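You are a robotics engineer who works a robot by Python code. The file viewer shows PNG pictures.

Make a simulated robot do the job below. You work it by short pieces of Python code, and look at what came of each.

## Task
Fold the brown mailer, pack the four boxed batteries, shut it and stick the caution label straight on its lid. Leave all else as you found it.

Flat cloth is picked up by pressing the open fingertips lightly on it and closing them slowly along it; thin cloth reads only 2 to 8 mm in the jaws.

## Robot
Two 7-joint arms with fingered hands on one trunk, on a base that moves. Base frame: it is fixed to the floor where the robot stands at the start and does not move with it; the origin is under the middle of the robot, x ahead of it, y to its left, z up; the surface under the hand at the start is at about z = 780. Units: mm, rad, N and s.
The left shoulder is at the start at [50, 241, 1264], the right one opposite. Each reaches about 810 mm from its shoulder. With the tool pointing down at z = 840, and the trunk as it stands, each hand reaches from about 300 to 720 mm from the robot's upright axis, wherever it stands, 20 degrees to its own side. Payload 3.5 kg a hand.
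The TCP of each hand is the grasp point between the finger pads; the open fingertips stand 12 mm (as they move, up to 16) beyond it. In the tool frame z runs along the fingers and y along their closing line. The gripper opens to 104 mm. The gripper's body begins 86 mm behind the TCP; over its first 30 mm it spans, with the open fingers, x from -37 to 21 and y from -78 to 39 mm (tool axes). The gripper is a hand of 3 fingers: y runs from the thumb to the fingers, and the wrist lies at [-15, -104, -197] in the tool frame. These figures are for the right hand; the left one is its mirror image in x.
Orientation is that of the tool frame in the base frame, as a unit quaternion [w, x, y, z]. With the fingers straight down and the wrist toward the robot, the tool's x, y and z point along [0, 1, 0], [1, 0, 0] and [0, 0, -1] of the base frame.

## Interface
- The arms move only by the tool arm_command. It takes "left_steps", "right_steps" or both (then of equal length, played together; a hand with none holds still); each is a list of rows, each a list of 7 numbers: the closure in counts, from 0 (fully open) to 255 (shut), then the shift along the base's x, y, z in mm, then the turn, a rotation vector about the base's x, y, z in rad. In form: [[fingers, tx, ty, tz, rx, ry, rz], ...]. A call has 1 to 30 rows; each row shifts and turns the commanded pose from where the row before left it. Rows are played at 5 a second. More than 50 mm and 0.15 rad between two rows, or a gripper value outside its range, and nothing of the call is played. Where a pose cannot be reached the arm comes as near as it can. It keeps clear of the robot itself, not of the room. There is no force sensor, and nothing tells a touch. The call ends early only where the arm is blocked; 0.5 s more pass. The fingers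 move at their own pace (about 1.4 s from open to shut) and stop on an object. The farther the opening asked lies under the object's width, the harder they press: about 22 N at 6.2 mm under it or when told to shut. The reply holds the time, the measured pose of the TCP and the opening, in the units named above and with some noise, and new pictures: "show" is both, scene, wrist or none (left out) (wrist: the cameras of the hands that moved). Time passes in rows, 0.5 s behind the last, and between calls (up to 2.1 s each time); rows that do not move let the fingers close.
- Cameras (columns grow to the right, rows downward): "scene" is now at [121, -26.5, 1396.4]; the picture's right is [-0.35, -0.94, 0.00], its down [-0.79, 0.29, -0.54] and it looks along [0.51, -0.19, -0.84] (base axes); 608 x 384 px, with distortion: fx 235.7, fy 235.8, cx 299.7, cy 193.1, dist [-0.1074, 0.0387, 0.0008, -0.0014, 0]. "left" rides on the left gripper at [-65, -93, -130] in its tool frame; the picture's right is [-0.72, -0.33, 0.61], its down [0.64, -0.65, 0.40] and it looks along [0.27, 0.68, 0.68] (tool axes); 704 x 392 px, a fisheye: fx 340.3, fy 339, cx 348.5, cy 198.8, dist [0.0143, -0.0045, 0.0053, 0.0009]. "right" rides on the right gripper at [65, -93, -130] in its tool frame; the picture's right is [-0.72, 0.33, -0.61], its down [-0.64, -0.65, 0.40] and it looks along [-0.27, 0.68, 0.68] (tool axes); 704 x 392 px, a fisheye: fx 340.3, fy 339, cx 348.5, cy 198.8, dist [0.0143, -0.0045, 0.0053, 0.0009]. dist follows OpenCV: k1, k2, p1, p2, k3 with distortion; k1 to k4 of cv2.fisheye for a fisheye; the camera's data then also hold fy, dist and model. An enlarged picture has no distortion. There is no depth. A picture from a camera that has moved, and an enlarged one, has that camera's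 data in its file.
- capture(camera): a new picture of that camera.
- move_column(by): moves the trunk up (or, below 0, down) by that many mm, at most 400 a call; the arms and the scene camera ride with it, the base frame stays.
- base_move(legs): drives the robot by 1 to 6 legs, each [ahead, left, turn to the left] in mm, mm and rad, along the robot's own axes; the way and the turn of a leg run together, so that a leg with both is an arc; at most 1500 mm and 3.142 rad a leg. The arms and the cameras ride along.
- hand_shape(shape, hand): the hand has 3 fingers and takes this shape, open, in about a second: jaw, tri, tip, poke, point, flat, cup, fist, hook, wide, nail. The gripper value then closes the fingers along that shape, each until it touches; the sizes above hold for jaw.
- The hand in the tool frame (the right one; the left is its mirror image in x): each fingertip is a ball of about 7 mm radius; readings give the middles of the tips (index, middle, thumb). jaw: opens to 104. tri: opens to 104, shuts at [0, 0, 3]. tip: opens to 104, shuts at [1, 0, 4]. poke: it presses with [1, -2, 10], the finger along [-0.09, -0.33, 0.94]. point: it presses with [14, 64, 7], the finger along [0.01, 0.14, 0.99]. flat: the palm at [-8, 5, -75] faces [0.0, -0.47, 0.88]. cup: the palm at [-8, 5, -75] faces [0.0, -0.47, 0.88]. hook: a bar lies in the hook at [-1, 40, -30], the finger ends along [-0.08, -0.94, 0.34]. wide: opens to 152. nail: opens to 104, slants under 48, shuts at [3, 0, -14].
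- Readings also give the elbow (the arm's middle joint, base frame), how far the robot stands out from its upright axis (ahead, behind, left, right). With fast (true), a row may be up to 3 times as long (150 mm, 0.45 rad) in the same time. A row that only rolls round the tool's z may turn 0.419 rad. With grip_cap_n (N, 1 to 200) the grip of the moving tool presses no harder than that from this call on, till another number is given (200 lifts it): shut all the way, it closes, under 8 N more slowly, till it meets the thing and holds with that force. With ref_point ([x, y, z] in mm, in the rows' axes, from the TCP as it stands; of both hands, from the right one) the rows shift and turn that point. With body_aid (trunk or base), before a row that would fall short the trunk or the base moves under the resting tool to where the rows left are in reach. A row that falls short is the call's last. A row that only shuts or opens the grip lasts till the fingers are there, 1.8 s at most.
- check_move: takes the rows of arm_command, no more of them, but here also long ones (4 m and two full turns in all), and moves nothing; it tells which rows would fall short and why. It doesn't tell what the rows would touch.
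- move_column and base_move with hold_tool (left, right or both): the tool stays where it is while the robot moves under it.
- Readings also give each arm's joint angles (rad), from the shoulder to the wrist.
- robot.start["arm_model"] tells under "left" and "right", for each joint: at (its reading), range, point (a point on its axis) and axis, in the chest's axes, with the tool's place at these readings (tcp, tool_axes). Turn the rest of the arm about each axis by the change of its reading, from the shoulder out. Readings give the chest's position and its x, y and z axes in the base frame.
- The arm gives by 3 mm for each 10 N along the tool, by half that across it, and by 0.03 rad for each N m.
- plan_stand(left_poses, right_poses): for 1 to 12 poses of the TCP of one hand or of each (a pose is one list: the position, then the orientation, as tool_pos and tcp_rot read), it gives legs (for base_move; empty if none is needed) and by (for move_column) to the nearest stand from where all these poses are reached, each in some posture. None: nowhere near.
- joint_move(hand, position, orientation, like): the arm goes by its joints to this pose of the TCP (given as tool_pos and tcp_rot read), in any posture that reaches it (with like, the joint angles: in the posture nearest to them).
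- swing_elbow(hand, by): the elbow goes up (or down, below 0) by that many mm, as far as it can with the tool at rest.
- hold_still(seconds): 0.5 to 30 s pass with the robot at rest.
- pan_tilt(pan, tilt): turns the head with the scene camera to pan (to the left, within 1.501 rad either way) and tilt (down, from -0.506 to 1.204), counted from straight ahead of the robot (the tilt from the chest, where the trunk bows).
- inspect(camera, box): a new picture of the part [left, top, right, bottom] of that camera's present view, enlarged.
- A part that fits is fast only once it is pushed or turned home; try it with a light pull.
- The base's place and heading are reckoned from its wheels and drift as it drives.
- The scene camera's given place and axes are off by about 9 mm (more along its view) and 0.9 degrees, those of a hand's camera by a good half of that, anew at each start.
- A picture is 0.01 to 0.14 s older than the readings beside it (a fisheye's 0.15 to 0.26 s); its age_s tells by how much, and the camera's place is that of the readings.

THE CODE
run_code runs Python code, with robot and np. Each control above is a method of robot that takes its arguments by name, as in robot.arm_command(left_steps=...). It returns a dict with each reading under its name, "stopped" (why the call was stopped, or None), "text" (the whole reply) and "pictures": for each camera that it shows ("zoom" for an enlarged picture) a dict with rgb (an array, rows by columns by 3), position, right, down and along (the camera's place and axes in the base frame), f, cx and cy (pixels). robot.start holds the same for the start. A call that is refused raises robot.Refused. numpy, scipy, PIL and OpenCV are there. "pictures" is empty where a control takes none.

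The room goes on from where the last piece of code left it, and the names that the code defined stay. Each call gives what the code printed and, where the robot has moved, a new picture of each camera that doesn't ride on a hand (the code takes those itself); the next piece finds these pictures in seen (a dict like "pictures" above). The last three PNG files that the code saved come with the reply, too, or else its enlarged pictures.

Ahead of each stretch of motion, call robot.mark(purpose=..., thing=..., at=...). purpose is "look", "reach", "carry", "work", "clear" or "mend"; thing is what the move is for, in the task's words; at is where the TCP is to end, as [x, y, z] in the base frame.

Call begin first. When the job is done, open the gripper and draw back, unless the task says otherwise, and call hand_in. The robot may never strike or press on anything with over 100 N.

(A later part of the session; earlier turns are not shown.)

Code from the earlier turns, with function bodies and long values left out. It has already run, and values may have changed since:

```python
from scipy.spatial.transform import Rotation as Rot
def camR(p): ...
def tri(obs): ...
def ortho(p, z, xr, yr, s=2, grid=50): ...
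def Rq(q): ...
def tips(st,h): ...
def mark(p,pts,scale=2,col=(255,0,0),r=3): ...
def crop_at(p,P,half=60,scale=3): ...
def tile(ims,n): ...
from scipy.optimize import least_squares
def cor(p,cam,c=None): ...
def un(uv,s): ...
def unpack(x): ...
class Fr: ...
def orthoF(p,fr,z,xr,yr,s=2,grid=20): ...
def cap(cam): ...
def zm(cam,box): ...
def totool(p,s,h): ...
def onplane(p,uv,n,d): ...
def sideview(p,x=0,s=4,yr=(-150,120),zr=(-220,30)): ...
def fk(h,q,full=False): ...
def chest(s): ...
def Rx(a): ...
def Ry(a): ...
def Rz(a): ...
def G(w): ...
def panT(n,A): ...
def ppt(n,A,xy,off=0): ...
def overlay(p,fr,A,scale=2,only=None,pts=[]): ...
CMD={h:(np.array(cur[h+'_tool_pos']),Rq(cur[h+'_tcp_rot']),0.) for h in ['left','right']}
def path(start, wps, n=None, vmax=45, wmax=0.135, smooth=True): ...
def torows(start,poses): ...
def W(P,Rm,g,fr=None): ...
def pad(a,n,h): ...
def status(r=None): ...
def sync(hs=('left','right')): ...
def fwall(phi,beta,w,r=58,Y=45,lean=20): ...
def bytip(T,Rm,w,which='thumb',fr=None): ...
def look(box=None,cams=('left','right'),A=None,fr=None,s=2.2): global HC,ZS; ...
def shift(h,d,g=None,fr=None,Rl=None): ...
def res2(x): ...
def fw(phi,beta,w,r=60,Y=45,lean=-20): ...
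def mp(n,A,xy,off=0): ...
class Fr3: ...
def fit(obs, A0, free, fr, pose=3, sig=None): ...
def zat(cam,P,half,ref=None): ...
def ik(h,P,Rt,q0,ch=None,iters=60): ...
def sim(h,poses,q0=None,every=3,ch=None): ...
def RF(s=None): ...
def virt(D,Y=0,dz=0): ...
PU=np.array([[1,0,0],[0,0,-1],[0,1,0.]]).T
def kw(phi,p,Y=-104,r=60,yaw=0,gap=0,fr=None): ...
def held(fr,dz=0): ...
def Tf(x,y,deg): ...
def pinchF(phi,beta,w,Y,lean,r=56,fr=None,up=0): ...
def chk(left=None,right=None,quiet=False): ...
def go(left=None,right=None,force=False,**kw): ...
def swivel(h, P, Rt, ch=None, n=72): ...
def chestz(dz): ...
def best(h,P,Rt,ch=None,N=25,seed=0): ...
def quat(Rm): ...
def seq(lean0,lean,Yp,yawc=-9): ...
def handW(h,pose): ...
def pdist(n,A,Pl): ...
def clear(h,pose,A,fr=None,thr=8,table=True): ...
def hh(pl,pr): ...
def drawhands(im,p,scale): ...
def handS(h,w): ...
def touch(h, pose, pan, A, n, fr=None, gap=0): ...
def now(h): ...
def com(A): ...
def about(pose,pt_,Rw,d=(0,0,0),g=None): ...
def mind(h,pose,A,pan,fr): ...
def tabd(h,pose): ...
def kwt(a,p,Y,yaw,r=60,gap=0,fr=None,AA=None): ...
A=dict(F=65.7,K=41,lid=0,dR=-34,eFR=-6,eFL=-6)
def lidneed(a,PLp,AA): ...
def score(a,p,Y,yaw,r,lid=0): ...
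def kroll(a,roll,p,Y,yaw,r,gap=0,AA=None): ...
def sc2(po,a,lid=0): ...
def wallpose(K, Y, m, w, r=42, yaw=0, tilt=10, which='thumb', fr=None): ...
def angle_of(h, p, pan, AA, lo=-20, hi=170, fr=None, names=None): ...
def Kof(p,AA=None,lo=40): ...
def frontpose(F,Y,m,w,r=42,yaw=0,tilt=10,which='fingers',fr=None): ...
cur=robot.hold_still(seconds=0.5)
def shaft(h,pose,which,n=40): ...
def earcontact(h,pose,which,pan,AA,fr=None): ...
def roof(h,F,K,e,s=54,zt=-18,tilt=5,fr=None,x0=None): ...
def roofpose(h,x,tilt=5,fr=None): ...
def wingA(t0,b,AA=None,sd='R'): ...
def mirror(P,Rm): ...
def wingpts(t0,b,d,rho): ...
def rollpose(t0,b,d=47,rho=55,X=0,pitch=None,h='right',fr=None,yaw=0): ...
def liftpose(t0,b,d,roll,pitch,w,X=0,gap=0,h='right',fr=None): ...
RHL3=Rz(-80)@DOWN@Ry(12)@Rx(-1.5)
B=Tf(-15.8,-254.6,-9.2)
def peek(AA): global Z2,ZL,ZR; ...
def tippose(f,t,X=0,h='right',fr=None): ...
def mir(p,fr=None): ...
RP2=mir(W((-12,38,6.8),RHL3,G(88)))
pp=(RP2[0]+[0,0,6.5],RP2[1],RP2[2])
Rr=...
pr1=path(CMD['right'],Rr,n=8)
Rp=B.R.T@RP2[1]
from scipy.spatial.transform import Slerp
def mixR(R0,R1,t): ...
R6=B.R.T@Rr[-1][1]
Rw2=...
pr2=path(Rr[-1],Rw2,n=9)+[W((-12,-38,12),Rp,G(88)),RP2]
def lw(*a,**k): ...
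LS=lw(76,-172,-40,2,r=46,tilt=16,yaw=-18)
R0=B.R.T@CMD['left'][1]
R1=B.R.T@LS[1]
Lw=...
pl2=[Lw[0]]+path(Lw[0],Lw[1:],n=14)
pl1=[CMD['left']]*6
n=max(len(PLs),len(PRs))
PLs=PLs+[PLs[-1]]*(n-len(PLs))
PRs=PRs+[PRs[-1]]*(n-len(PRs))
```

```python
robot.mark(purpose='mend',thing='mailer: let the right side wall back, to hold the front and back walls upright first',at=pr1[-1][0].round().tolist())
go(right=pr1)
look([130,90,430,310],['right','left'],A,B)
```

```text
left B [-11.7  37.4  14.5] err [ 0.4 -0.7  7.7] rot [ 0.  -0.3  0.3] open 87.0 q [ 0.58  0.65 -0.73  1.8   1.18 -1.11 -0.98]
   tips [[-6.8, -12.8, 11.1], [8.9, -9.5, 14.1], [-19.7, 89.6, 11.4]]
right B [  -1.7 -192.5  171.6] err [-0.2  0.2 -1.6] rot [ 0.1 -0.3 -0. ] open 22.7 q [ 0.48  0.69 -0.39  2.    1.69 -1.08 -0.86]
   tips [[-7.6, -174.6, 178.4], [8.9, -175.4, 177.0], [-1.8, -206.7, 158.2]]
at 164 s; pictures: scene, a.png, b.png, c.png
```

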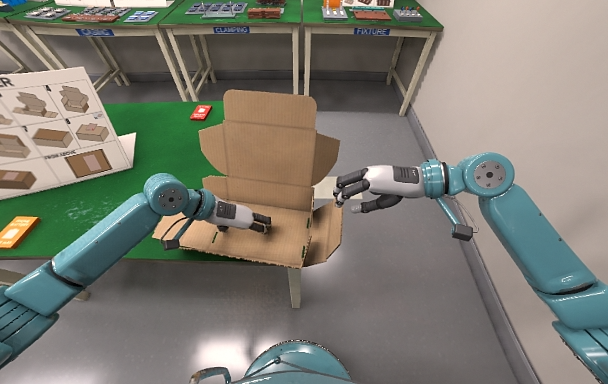

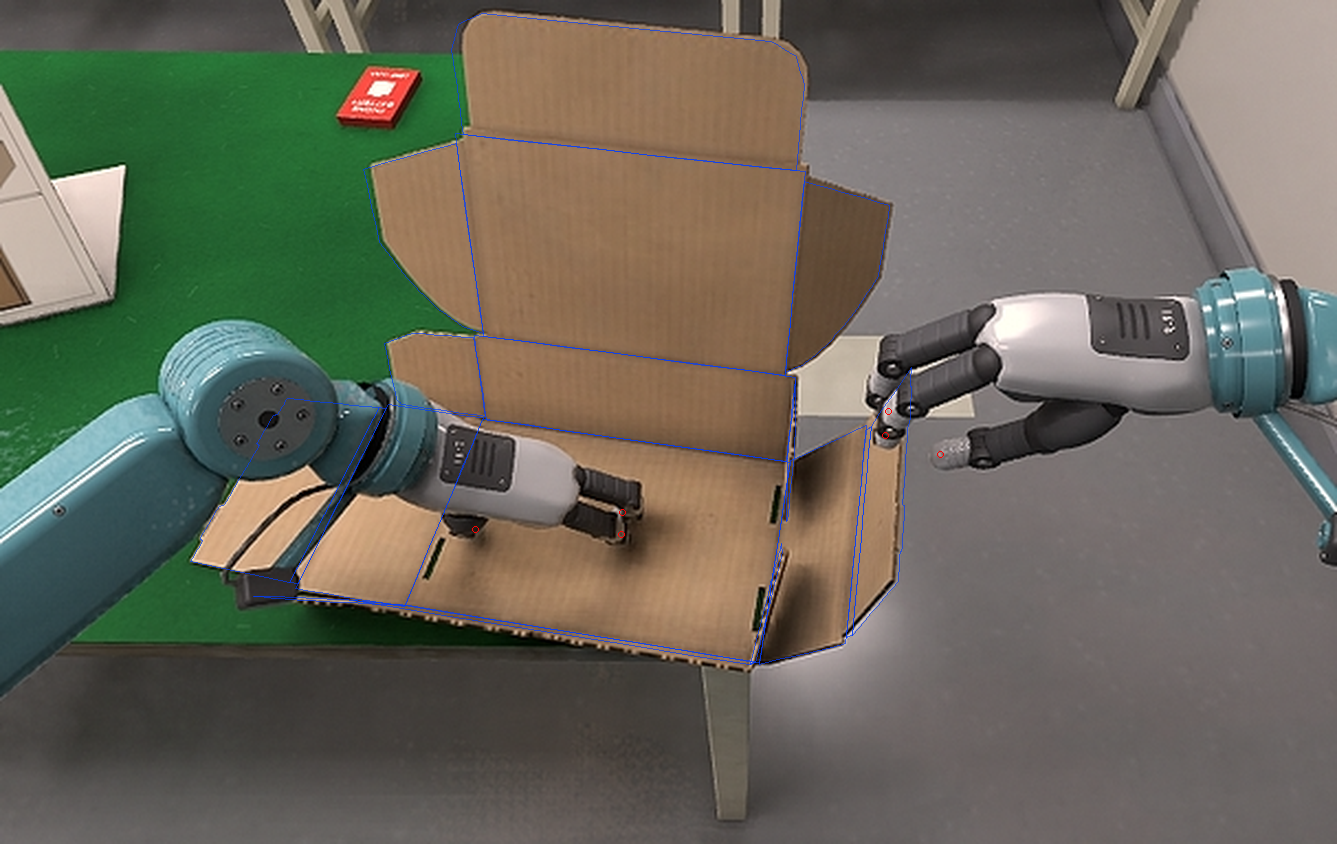

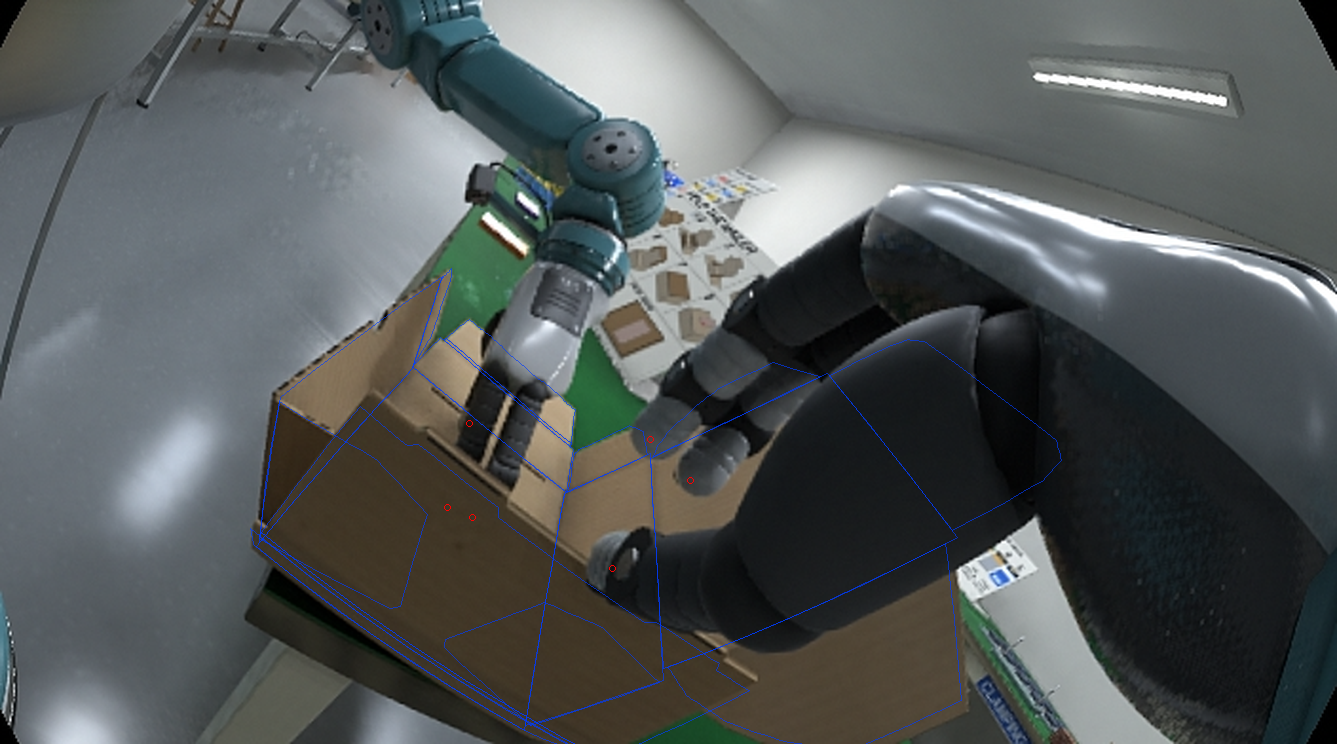

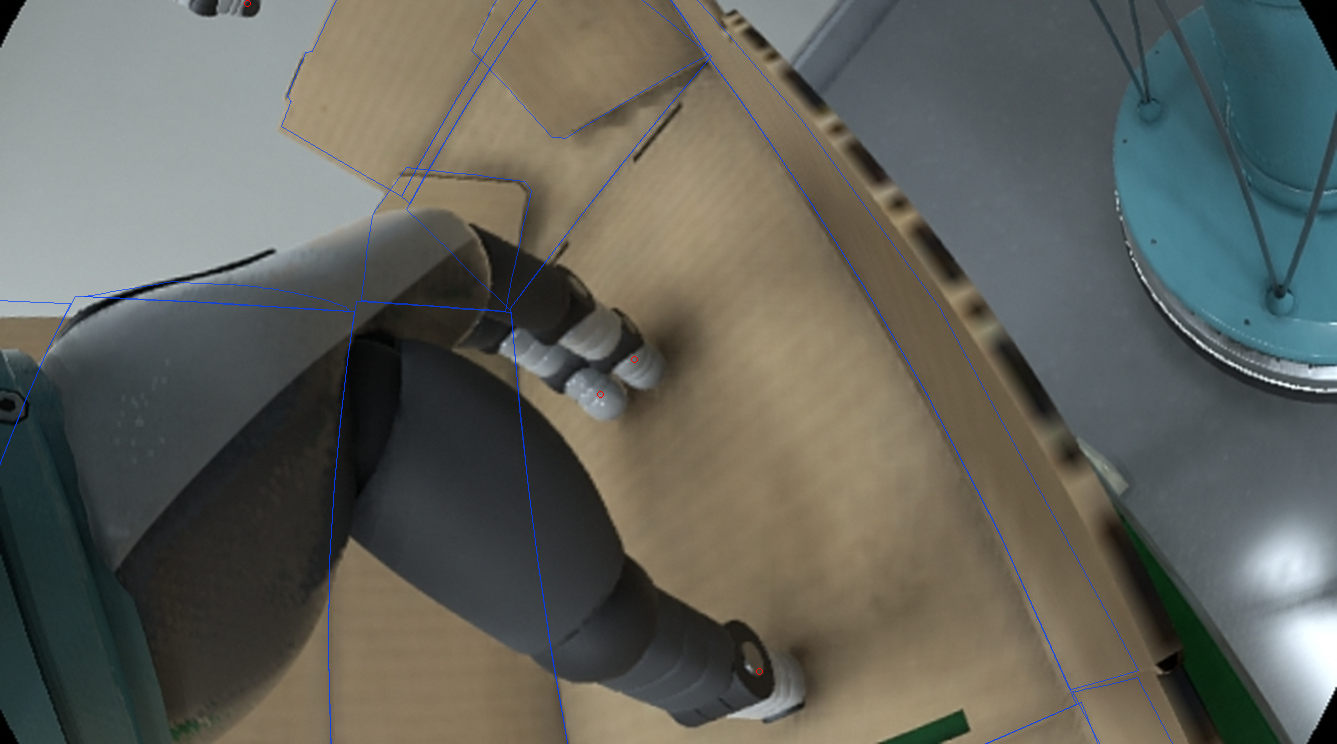

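```python
A.update(F=67,K=69,oR=50,tR=11,iR=18)
robot.mark(purpose='reach',thing='mailer: back left ear (right hand takes over holding the base)',at=LS[0].round().tolist())
pl2=[Lw[0]]+path(Lw[0],Lw[1:],n=15)
go(left=pl2,right=[CMD['right']]+pr2)
look([130,90,430,310],['left'],A,B)
```

```text
Traceback (most recent call last):
  File "code108", line 4, in <module>
    go(left=pl2,right=[CMD['right']]+pr2)
    ~~^^^^^^^^^^^^^^^^^^^^^^^^^^^^^^^^^^^
  File "code36", line 16, in go
    return _go(left,right,**kw)
  File "code15", line 77, in go
    r=robot.arm_command(**args,**kw);cur=r
Refused: row 2 steps farther than a row can; nothing moved
at 164 s; pictures: scene
```

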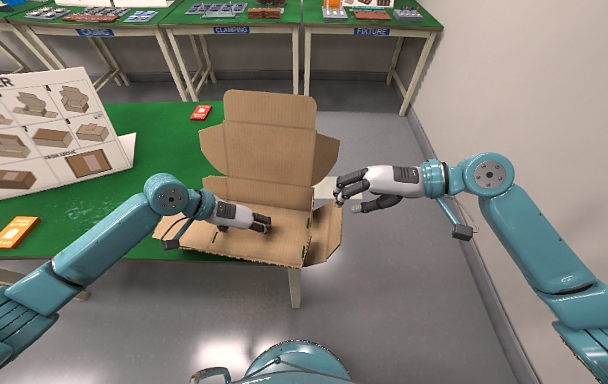

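```python
def okrows(start,ps):
    a=start
    for p in ps:
        if np.linalg.norm(p[0]-a[0])>49.5 or Rot.from_matrix(p[1]@a[1].T).magnitude()>0.149: return False
        a=p
    return True
def pathn(start,wps,n):
    while True:
        ps=path(start,wps,n=n)
        if okrows(start,ps): return ps
        n+=1
pl2=[Lw[0]]+pathn(Lw[0],Lw[1:],14)
pr2=[CMD['right']]+pathn(CMD['right'],Rw2,9)+[W((-12,-38,12),Rp,G(88)),RP2]
print(len(pl2),len(pr2),min(hh(a,b)[0] for a,b in zip(pl2,pr2)))
go(left=pl2,right=pr2)
look([130,90,430,310],['left'],A,B)
```

```text
18 12 84
left B [133.7 176.   36.1] err [-1.4 -1.5  1. ] rot [-0.1 -0.1 -0.1] open 3.4 q [ 0.67  0.48 -0.28  0.86  1.77 -0.89  0.04]
   tips [[144.5, 173.1, 38.5], [138.0, 178.0, 23.0], [126.2, 172.1, 37.0]]
right B [-13.9 -35.8  13.4] err [-1.9  2.2  6.6] rot [-0.4 -0.   0.1] open 87.0 q [ 0.73  0.22 -1.1   1.72  0.51 -1.1  -0.14]
   tips [[-10.3, 16.5, 10.1], [5.9, 12.1, 12.9], [-22.1, -89.0, 10.1]]
at 168 s; pictures: scene, a.png, b.png
```

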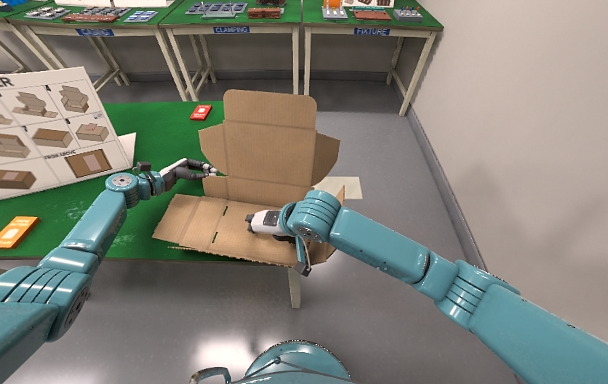

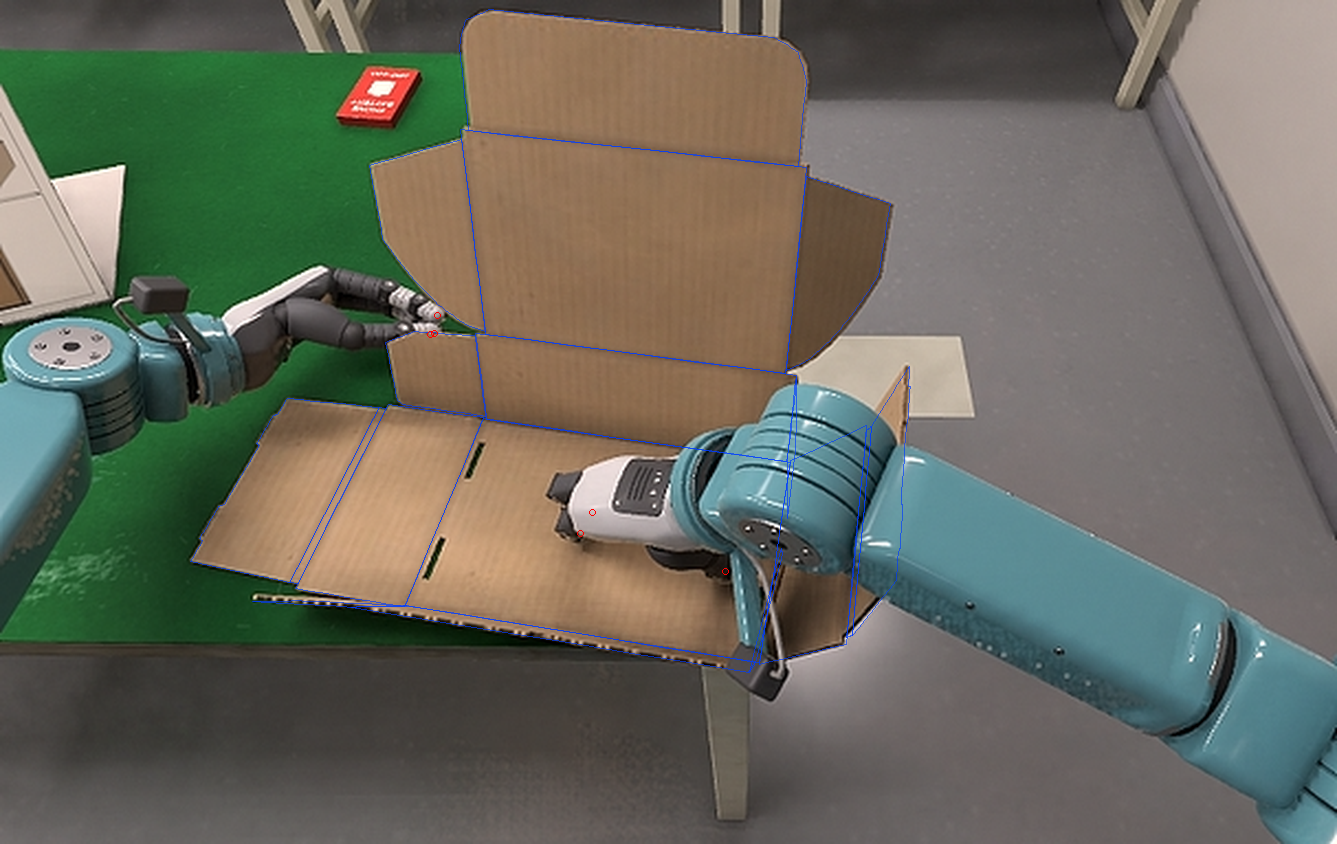

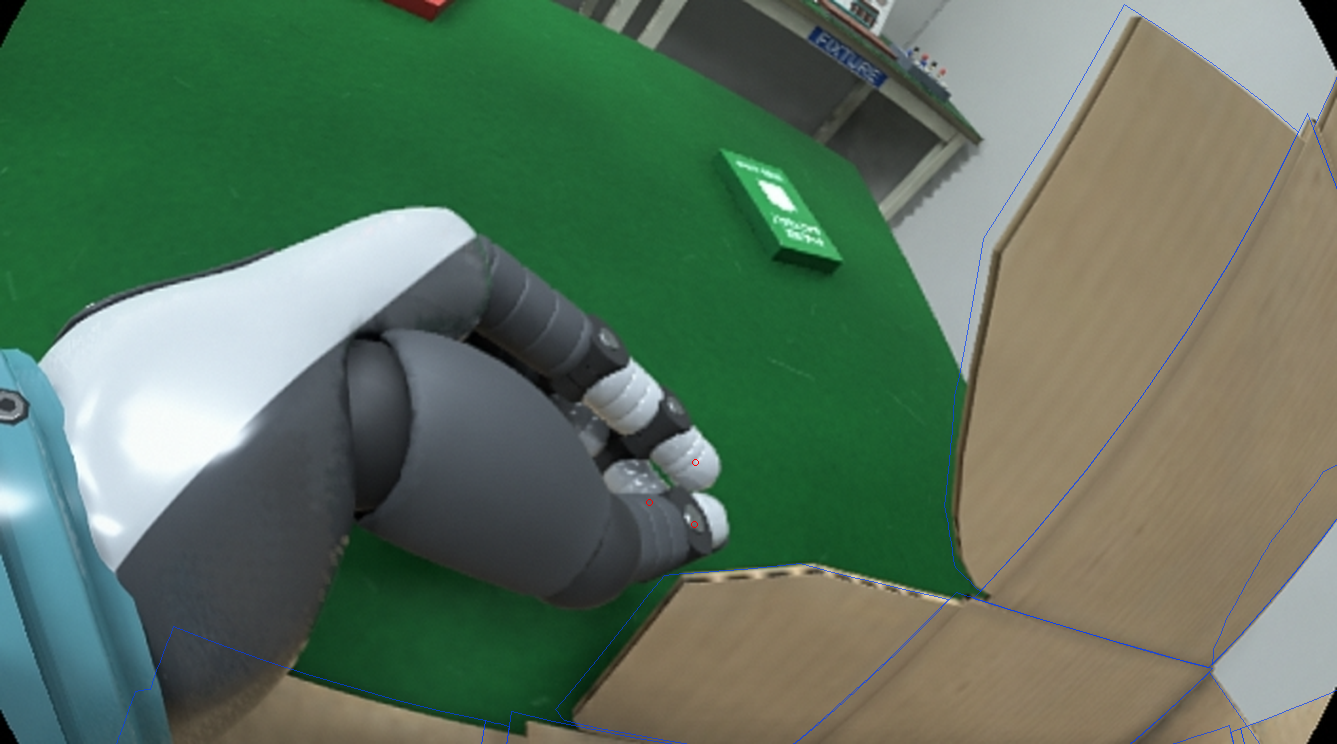

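```python
EL=[lw(76,-168,-14,8,r=46,tilt=16,yaw=-18),lw(77,-162,6,18,r=46,tilt=15,yaw=-16),lw(78,-155,24,34,r=45,tilt=14,yaw=-12),lw(78,-142,41,52,r=45,tilt=14,yaw=-8),lw(78,-125,48,58,r=45,tilt=14,yaw=-3),lw(78,-105,47,54,r=45,tilt=14),lw(78,-89,40,34,r=45,tilt=14),lw(78,-82,30,19,r=45,tilt=14)]
pe=pathn(CMD['left'],EL,15); AA=dict(A,K=78)
for p in pe:
    e,nm=angle_of('left',p,'eKL',AA,names=['thb','pal'])
    print(B.l(p[0]).round(0),round(p[2]),e,nm,clear('left',p,dict(AA,eKL=e or 0),thr=8),hh(p,now('right'))[0],round(mind('right',now('right'),dict(AA,eKL=e or 0),'eKL',B)))
robot.mark(purpose='work',thing='mailer: fold the back left ear in',at=pe[-1][0].round().tolist())
go(left=pe+[pe[-1]]*2,grip_cap_n=12)
look([130,90,430,310],['left'],dict(A,K=82,eKL=153),B)
```

```text
[117. 176.  40.] 239 9.0 thb1 ['eKL-:thb1 0'] 172 121
[104. 172.  43.] 223 22.0 thb1 ['eKL-:thb1 1'] 160 121
[ 95. 169.  45.] 205 31.0 thb1 ['eKL-:thb1 1'] 151 121
[ 90. 166.  46.] 187 38.0 thb1 ['eKL-:thb1 1'] 145 121
[ 86. 163.  46.] 170 47.0 thb0 ['eKL-:thb0 0'] 139 121
[ 83. 158.  47.] 152 57.0 thb0 ['eKL-:thb0 0'] 132 121
[ 80. 152.  47.] 134 68.0 thb0 ['eKL-:thb0 1'] 125 118
[ 78. 143.  48.] 122 79.0 thb0 ['eKL-:thb0 0'] 116 110
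[ 76. 130.  48.] 113 94.0 thb0 ['eKL-:thb0 1'] 104 93
[ 75. 111.  48.] 121 114.0 thb0 ['eKL-:thb0 0'] 88 69
[ 74. 102.  49.] 137 124.0 thb0 ['eKL-:thb0 0'] 80 59
[72. 96. 49.] 155 131.0 thb0 ['K-:idx0 4', 'eKL-:thb0 0'] 76 54
[72. 92. 49.] 172 138.0 thb0 ['K-:idx0 1', 'eKL-:thb0 1'] 74 51
[74. 88. 49.] 190 145.0 thb0 ['K-:idx0 -2', 'eKL-:thb0 1'] 73 49
[75. 85. 49.] 208 152.0 thb0 ['K-:idx0 -4', 'eKL-:thb0 0'] 73 50
left B [75.3 85.1 47.7] err [ 0.5  0.1 -0.8] rot [ 0.3 -0.1 -0. ] open 18.5 q [ 0.56  0.47 -0.33  1.08  1.85 -1.04  0.01]
   tips [[81.7, 81.5, 52.2], [82.3, 86.2, 34.5], [59.4, 84.5, 50.7]]
right B [-13.9 -35.3  13.6] err [-1.9  2.7  6.8] rot [-0.3 -0.1  0.1] open 88.3 q [ 0.73  0.22 -1.1   1.73  0.5  -1.1  -0.14]
   tips [[-10.8, 15.7, 9.0], [6.0, 12.1, 12.5], [-22.1, -88.4, 10.2]]
at 172 s; pictures: scene, a.png, b.png
```

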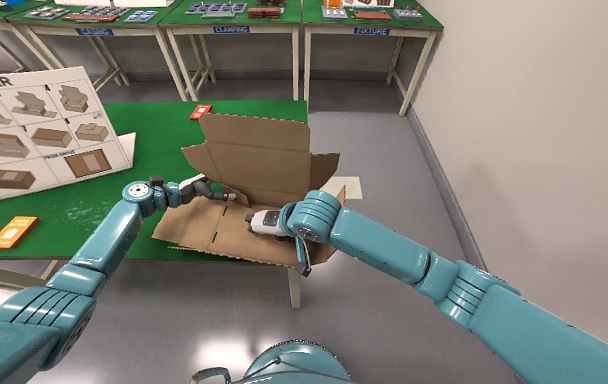

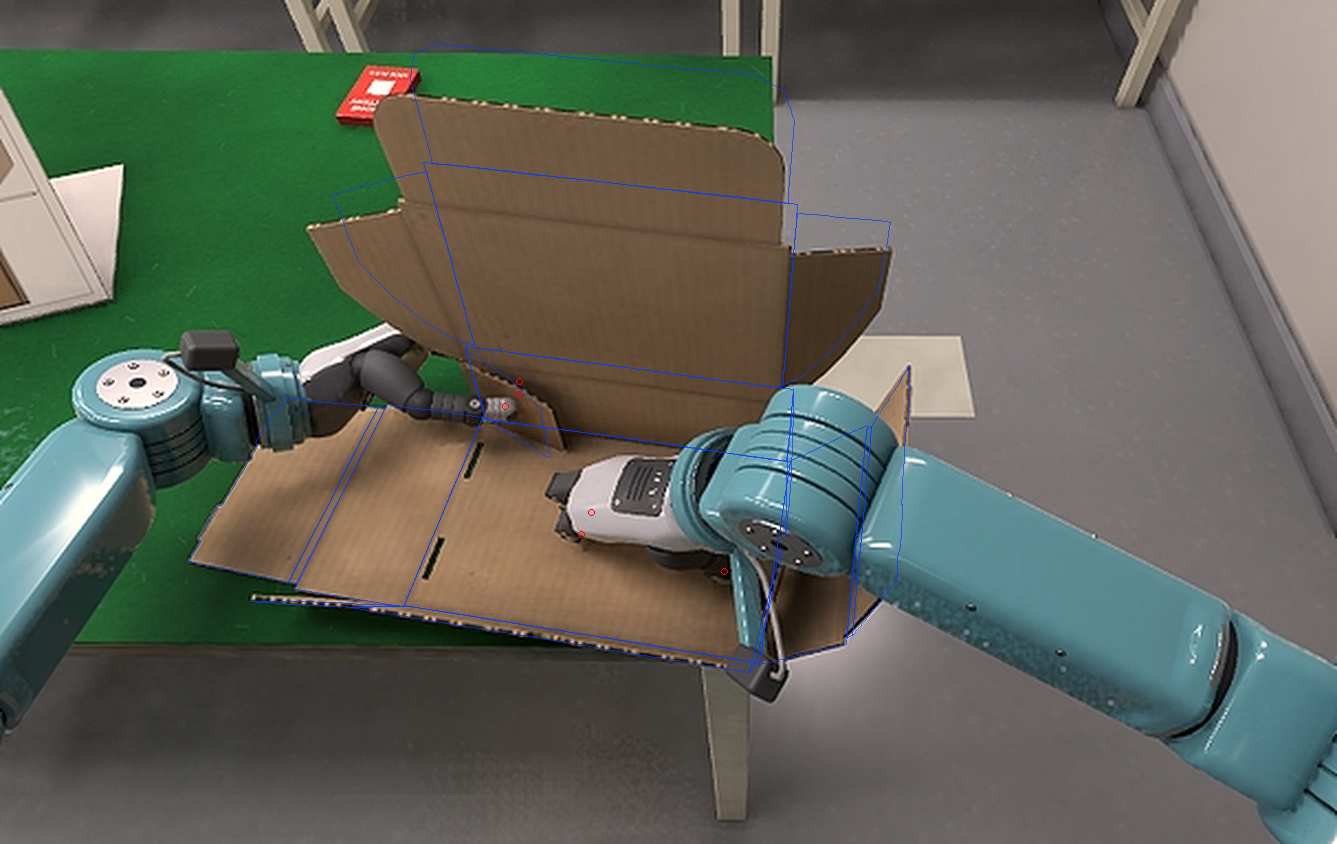

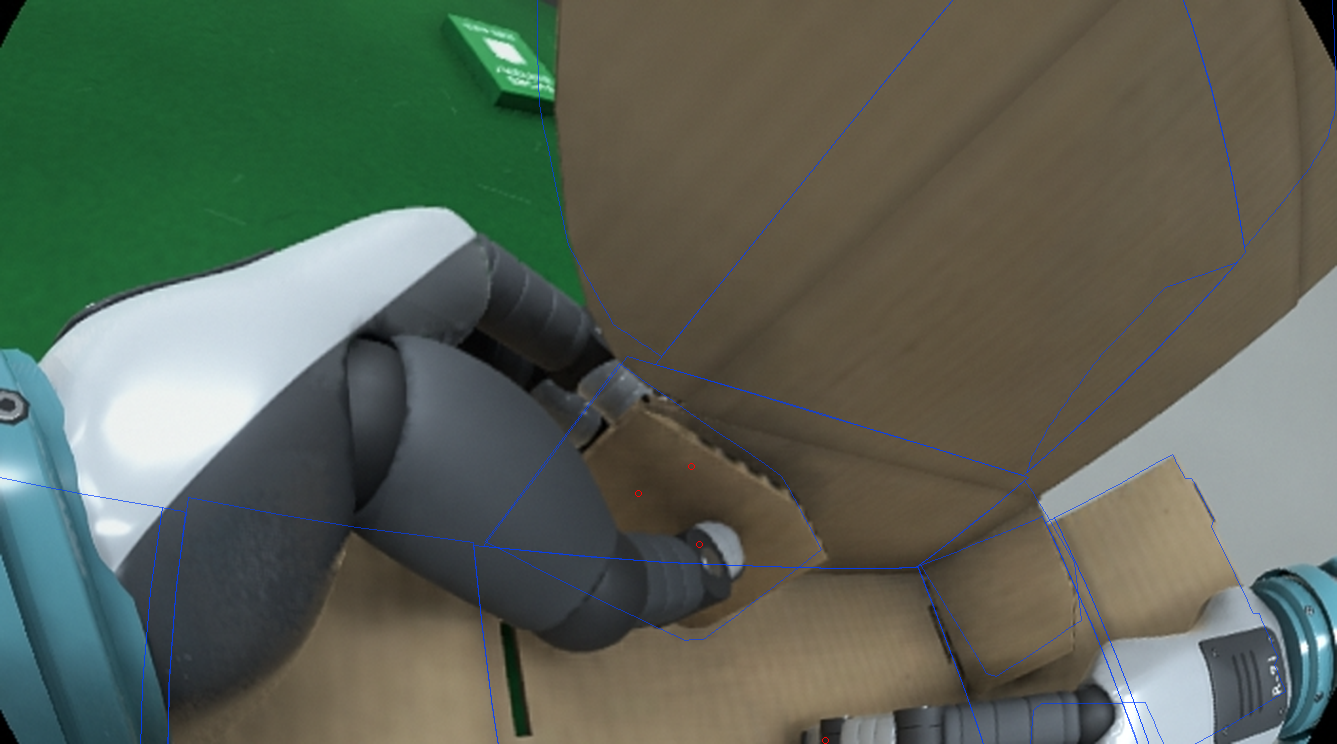

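```python
def lf(*a,**k): return mir(frontpose(*a,**k))
def LW(P,roll,tilt,w,yaw=0): return mir(W((P[0],-P[1],P[2]),Rz(yaw)@Ry(-roll)@Rz(tilt)@PU,G(w)))
A.update(K=73,eKL=90)
rel=[lw(80,-90,42,46,r=45,tilt=14),lw(78,-108,48,58,r=45,tilt=14),lw(78,-132,53,60,r=45,tilt=14),lw(80,-158,56,54,r=46,tilt=14),LW((25,200,52),88,15,30),LW((-70,218,53),95,16,10),LW((-132,210,46),99,16,4),lf(80,-168,-56,4,r=46,tilt=16)]
p1=pathn(CMD['left'],rel,11)
for p in p1: print(B.l(p[0]).round(0),round(p[2]),clear('left',p,A,thr=12),round(swivel('left',p[0],p[1])))
fs=[(-163,-22,8),(-157,12,26),(-143,37,48),(-125,46,59),(-105,45,56),(-90,38,33),(-84,29,18)]
FP=[lf(79,*t,r=45,tilt=15) for t in fs]
p2=pathn(rel[-1],FP,15); AF=dict(A,F=79)
for p in p2:
    e,nm=angle_of('left',p,'eFL',AF,names=['idx','mid'])
    print(B.l(p[0]).round(0),round(p[2]),e,nm,clear('left',p,dict(AF,eFL=e or 0),thr=12),hh(now('right'),p)[0],round(mind('right',now('right'),dict(AF,eFL=e or 0),'eFL',B)),round(mind('right',now('right'),dict(AF,F=92),'F',B)))
sim('left',p1+p2,every=4); chk(left=p1+p2)
```

```text
[75. 88. 48.] 171 ['K-:idx0 -1', 'lid-:idx2 11', 'eKL-:thb1 -7', 'dL-:idx2 10'] 529
[75. 96. 48.] 134 ['K-:idx0 7', 'eKL-:thb1 -9'] 533
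[ 74. 127.  49.] 110 ['K-:idx0 11', 'eKL-:thb0 -4'] 544
[ 64. 162.  51.] 125 [] 553
[ 40. 190.  52.] 162 [] 552
[ 10. 207.  52.] 190 [] 545
[-27. 216.  53.] 209 [] 531
[-65. 218.  53.] 228 [] 515
[-104.  216.   51.] 238 [] 502
[-136.  207.   45.] 245 [] 491
[-150.  171.   36.] 245 ['eFL-:idx2 8'] 472
[-130.  168.   38.] 239 -4.0 mid1 ['eFL-:mid1 0'] 157 114 22
[-116.  166.   40.] 231 10.0 mid1 ['eFL-:mid1 1'] 146 114 22
[-104.  164.   43.] 213 20.0 mid1 ['eFL-:mid1 1'] 138 114 22
[-95. 161.  44.] 195 29.0 idx1 ['eFL-:idx1 1'] 131 114 22
[-90. 157.  46.] 177 43.0 idx0 ['eFL-:idx0 1'] 125 114 22
[-85. 154.  47.] 159 55.0 idx0 ['eFL-:idx0 0'] 119 114 22
[-81. 148.  47.] 141 67.0 idx0 ['eFL-:idx0 0'] 112 113 22
[-78. 138.  48.] 123 82.0 idx0 ['eFL-:idx0 0'] 102 103 22
[-77. 123.  48.] 112 101.0 idx0 ['eFL-:idx0 0'] 87 82 22
[-76. 107.  48.] 121 121.0 idx0 ['eFL-:idx0 1'] 71 58 22
[-74. 101.  48.] 139 128.0 idx0 ['F-:thb0 10', 'eFL-:idx0 0'] 65 52 22
[-73.  97.  49.] 157 134.0 idx0 ['F-:thb0 5', 'eFL-:idx0 1'] 62 47 22
[-72.  93.  49.] 175 139.0 idx0 ['F-:thb0 1', 'eFL-:idx0 0'] 59 44 22
[-72.  90.  49.] 193 145.0 idx0 ['F-:thb0 -3', 'eFL-:idx0 0'] 58 42 22
[-73.  87.  49.] 211 152.0 idx0 ['F-:thb0 -5', 'eFL-:idx0 0'] 57 43 22
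0 [ 0.55  0.46 -0.32  1.07  1.86 -1.05 -0.02] err 0.000 reach 529
4 [ 0.57  0.57 -0.19  0.85  2.   -1.28 -0.3 ] err 0.000 reach 552
8 [-0.01  0.69  0.12  1.27  2.23 -1.31 -0.54] err 0.000 reach 502
12 [-0.1   0.59  0.13  1.4   2.22 -1.24 -0.61] err 0.000 reach 482
16 [-0.02  0.58  0.07  1.39  2.18 -1.2  -0.56] err 0.000 reach 483
20 [-0.04  0.52  0.02  1.51  2.12 -1.08 -0.52] err 0.000 reach 462
24 [-0.04  0.5  -0.01  1.55  2.09 -1.04 -0.5 ] err 0.000 reach 456
25 [-0.05  0.5  -0.01  1.55  2.09 -1.03 -0.5 ] err 0.000 reach 454
26 rows: ['every row is in reach']
at 172 s; pictures: scene
```

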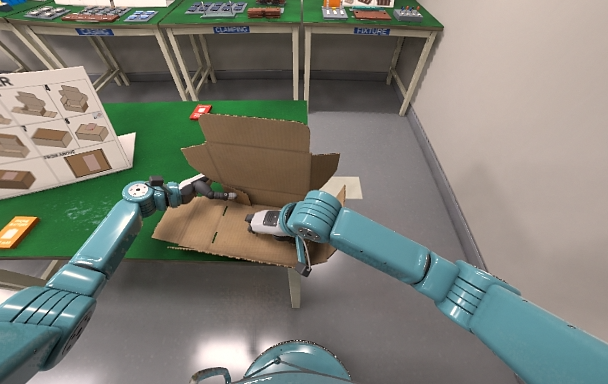

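```python
robot.mark(purpose='reach',thing='mailer: front left ear',at=p1[-1][0].round().tolist())
go(left=p1)
robot.mark(purpose='work',thing='mailer: fold the front left ear in',at=p2[-1][0].round().tolist())
go(left=p2+[p2[-1]]*2)
look([130,90,430,310],['left','right'],dict(A,F=85,eFL=158),B)
```

```text
left B [-149.8  172.7   37.1] err [-0.1  1.3  0.9] rot [ 0.3  0.1 -0.2] open 4.0 q [-0.21  0.6   0.19  1.44  2.23 -1.26 -0.63]
   tips [[-141.9, 167.4, 44.0], [-138.5, 171.9, 26.9], [-159.8, 169.7, 34.5]]
right B [-14.5 -35.5  13.2] err [-2.5  2.5  6.4] rot [-0.4 -0.4  0. ] open 88.3 q [ 0.73  0.22 -1.1   1.73  0.5  -1.1  -0.14]
   tips [[-11.3, 15.5, 8.5], [5.4, 11.8, 12.1], [-22.7, -89.5, 8.8]]
left B [-73.6  87.5  47.7] err [-0.1  0.1 -1. ] rot [ 0.3 -0.1 -0.2] open 25.0 q [-0.04  0.5  -0.01  1.54  2.08 -1.04 -0.5 ]
   tips [[-57.4, 83.2, 56.5], [-53.8, 87.4, 39.9], [-84.1, 86.6, 45.4]]
right B [-14.3 -35.5  13.2] err [-2.3  2.5  6.4] rot [-0.3 -0.3 -0.1] open 88.3 q [ 0.73  0.22 -1.1   1.73  0.5  -1.1  -0.14]
   tips [[-10.2, 15.6, 8.9], [5.7, 11.8, 12.1], [-22.6, -89.5, 8.8]]
at 180 s; pictures: scene, a.png, b.png, c.png
```

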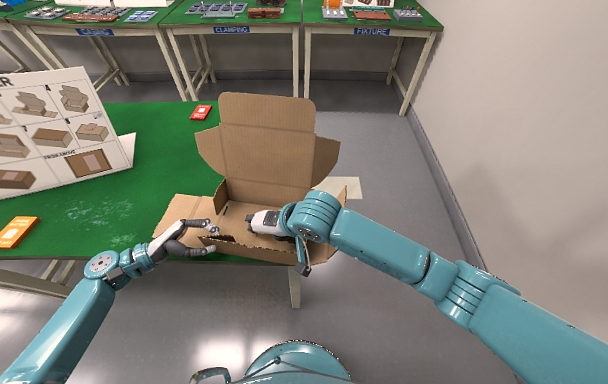

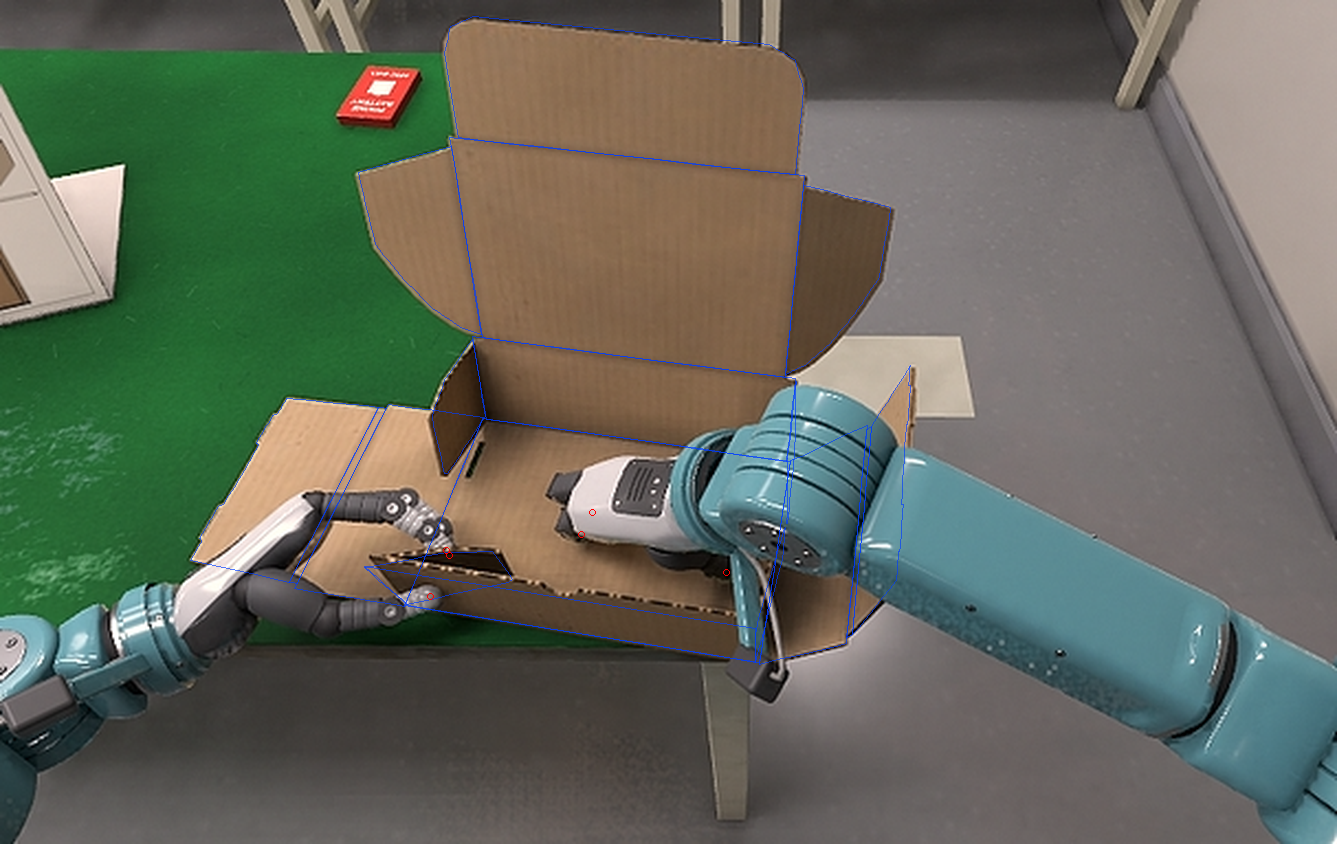

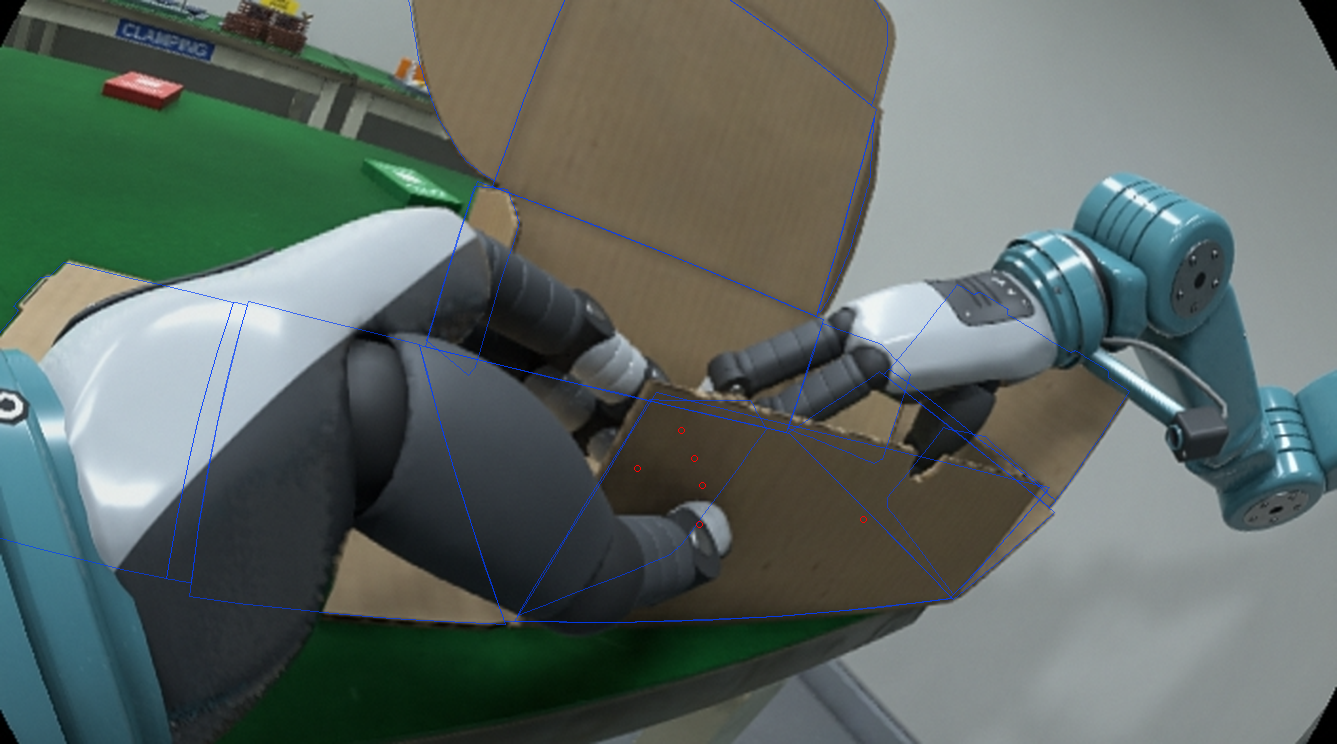

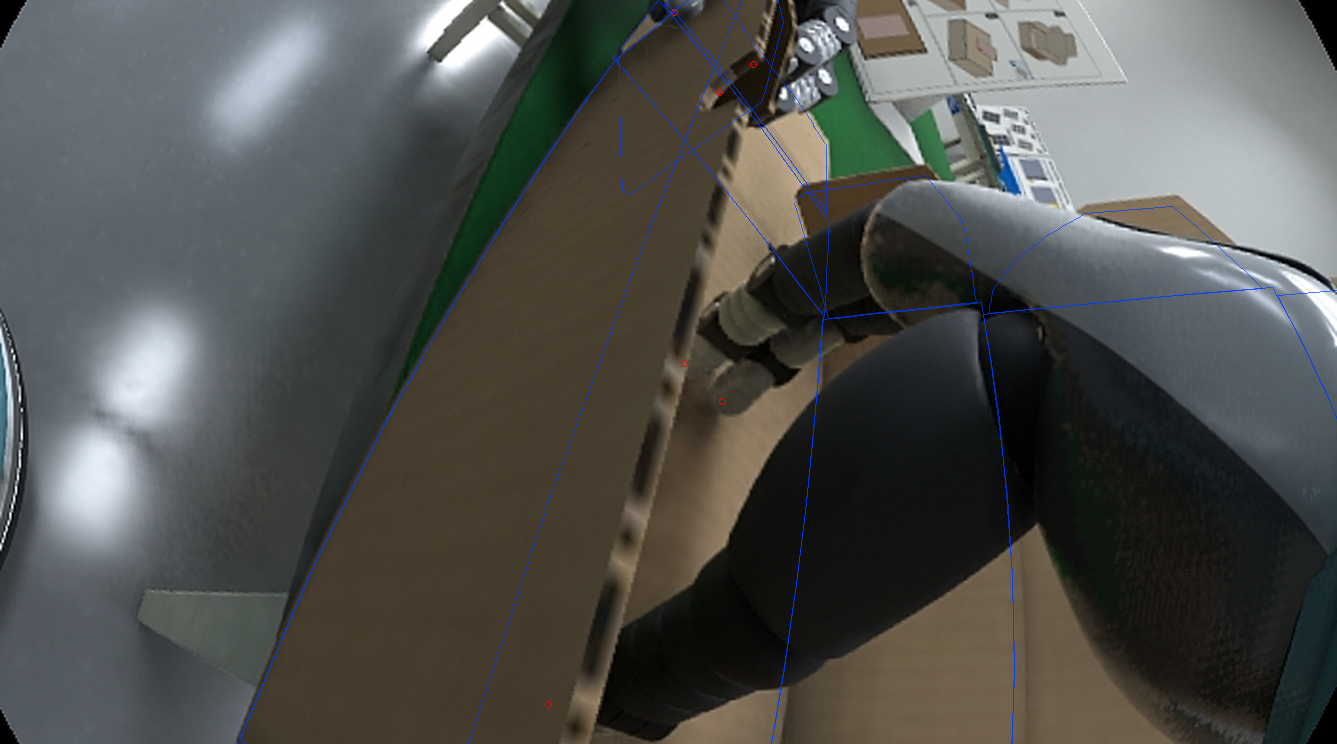

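```python
RYAW=0
def roof2(h,F,K,e,s=44,zt=-25,tilt=12,dz=0,fr=None):
    sd='R' if h=='right' else 'L'; AA=dict(A,F=F,K=K,**{'eF'+sd:e,'eK'+sd:e}); out=[]
    r=74.5-3*s/47
    for pan,sg,rad in [('eF'+sd,-1,10.5-4.2),('eK'+sd,1,8.5-5.0)]:
        out.append(ppt(pan,AA,(sg*(77.5+r),(-1 if h=='right' else 1)*(118.8+s)))+[0,0,rad+dz])
    def rs(x):
        p=roofpose(h,x,tilt,fr); o=[]
        for which,tg in zip(['thb','mid'],out):
            C,Rr=shaft(h,p,which); zz=((C-p[0])@p[1])[:,2]; c=np.array([np.interp(-zt,-zz,C[:,i]) for i in range(3)])
            o+=list(((fr or B).l(c)-tg)*[1,1,3])
        return o
    so=least_squares(rs,[0,-100,85,98,60],bounds=([-50,-200,40,70,0],[50,0,120,120,104]),diff_step=1e-3)
    return so.x,roofpose(h,so.x,tilt,fr),AA
LR=[]
for F,K,e,zt,dz in [(73.5,73,88,-20,0),(78,78,91,-21,-0.5),(83,83,94,-23,-1),(88,88,96,-25,-1.5),(92,92,97,-26,-2.5)]:
    x,p,AA=roof2('left',F,K,e,zt=zt,dz=dz); LR.append(p)
    print(F,x.round(1),[np.round(earcontact('left',p,w_,pn,AA),1).tolist() for w_,pn in [('thb','eFL'),('mid','eKL')]],clear('left',p,AA,thr=12),hh(p,now('right'))[0],round(swivel('left',p[0],p[1])))
x0=roof2('left',73.5,73,88,zt=-20)[0]
A.update(F=73.5,K=73,eFL=88,eKL=90)
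tr=[lf(79,-94,42,46,r=45,tilt=15),lf(79,-116,48,58,r=45,tilt=15),lf(79,-143,51,68,r=45,tilt=15),roofpose('left',(-56,-158,80,99,82),14),roofpose('left',(-20,-146,104,97,98),12),roofpose('left',(x0[0],x0[1]-3,x0[2]+11,x0[3],104),12)]
p3=pathn(CMD['left'],tr,10)
for p in p3: print(B.l(p[0]).round(0),round(p[2]),clear('left',p,A,thr=8))
sim('left',p3+LR); chk(left=p3+LR)
```

```text
73.5 [ -0.9 -99.3  89.8  95.7 104. ] [[-5.3, 47.4, 77.4, -20.8], [-6.1, 46.1, 74.6, -18.6]] ['eFL+:thb1 -4', 'eKL-:mid1 -6'] 84 475
78 [ -1.7 -96.   87.1  96.2  87.2] [[-5.5, 45.4, 77.5, -22.0], [-6.3, 44.5, 74.4, -19.2]] ['eFL+:thb1 -4', 'eKL+:mid1 -6'] 78 476
83 [ -2.4 -91.8  83.4  97.3  63.8] [[-6.1, 44.7, 77.0, -23.0], [-7.0, 44.4, 74.0, -21.6]] ['eFL-:thb1 -5', 'eKL+:mid1 -6'] 71 477
88 [ -3.3 -88.3  79.   98.8  38.4] [[-6.7, 44.2, 76.6, -25.8], [-7.6, 44.8, 73.3, -22.9]] ['eFL+:thb1 -7', 'eKL-:mid1 -6'] 65 480
92 [ -4.1 -86.5  74.6 100.4  16.8] [[-7.9, 43.7, 75.6, -26.9], [-8.8, 45.0, 72.3, -24.1]] ['eFL+:thb1 -8', 'eKL-:mid1 -8'] 60 483
[-74.  89.  49.] 185 ['F-:thb0 -4', 'eFL+:mid1 -7']
[-74.  93.  49.] 160 ['F-:thb0 2', 'eFL+:idx2 -9']
[-75. 101.  49.] 134 ['F-:thb0 7', 'eFL-:idx1 -9']
[-75. 124.  49.] 108 ['eFL+:idx0 -7']
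[-75. 147.  49.] 85 []
[-62. 155.  71.] 63 []
[-43. 158.  91.] 40 []
[-22. 148. 104.] 18 []
[-12. 129. 104.] 8 []
[ -1. 102. 101.] 0 ['eFL+:thb1 5', 'eKL+:mid1 5']
0 [-0.04  0.5  -0.01  1.54  2.09 -1.05 -0.5 ] err 0.000 reach 457
3 [-0.01  0.54  0.04  1.45  2.14 -1.13 -0.53] err 0.000 reach 473
6 [ 0.11  0.63  0.02  1.41  2.16 -1.16 -0.37] err 0.000 reach 479
9 [ 0.22  0.57 -0.11  1.47  2.06 -1.02 -0.22] err 0.000 reach 470
12 [ 0.21  0.52 -0.12  1.42  2.06 -1.03 -0.31] err 0.000 reach 477
14 [ 0.2   0.48 -0.1   1.39  2.08 -1.05 -0.4 ] err 0.001 reach 483
15 rows: ['every row is in reach']
at 180 s; pictures: scene
```

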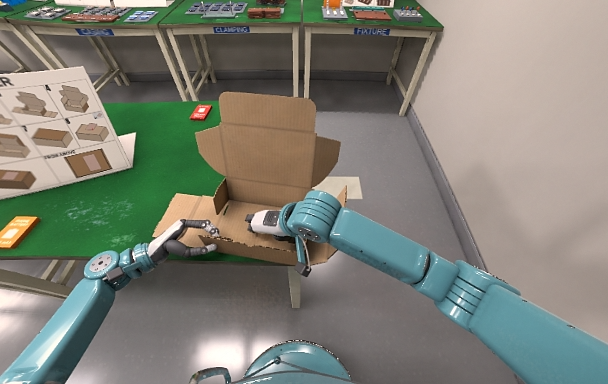

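```python
robot.mark(purpose='reach',thing='mailer: top edges of the two left ears',at=p3[-1][0].round().tolist())
go(left=p3,grip_cap_n=200)
LR2=[roof2('left',F,K,e,zt=zt,dz=dz)[1] for F,K,e,zt,dz in [(73.5,73,88,-20,1),(78,78,91,-21,0),(83,83,94,-23,0),(88,88,96,-25,0),(92,92,97,-26,-0.5)]]
p4=pathn(CMD['left'],LR2[:1],2)+pathn(LR2[0],LR2[1:],10)
robot.mark(purpose='work',thing='mailer: press the left ears down so both walls stand upright',at=p4[-1][0].round().tolist())
go(left=p4+[p4[-1]])
A.update(F=90,K=90,eFL=95,eKL=95)
look([130,90,430,310],['left','right'],A,B)
```

```text
left B [  0.  103.5 101.2] err [0.9 1.2 0.4] rot [-0.3 -0.1  0.1] open 96.1 q [ 0.22  0.56 -0.11  1.46  2.06 -1.02 -0.22]
   tips [[55.7, 97.5, 112.0], [55.6, 101.7, 94.8], [-54.0, 100.8, 94.4]]
right B [-14.  -35.7  13.1] err [-2.   2.3  6.3] rot [-0.3 -0.3 -0.1] open 88.3 q [ 0.73  0.22 -1.1   1.73  0.5  -1.1  -0.14]
   tips [[-10.0, 15.5, 8.8], [6.0, 11.7, 12.0], [-22.4, -89.6, 8.7]]
left B [-2.1 86.5 77.9] err [2.  0.  1.3] rot [ 0.  -0.5  0.1] open 18.7 q [ 0.21  0.47 -0.09  1.39  2.07 -1.06 -0.4 ]
   tips [[13.9, 83.7, 85.5], [14.0, 87.8, 71.0], [4.0, 90.9, 82.8]]
right B [-14.  -35.7  13.1] err [-2.   2.3  6.3] rot [-0.3 -0.3 -0.1] open 88.3 q [ 0.73  0.22 -1.1   1.73  0.5  -1.1  -0.14]
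   tips [[-9.9, 15.4, 8.8], [6.0, 11.6, 12.0], [-22.3, -89.7, 8.7]]
at 186 s; pictures: scene, a.png, b.png, c.png
```

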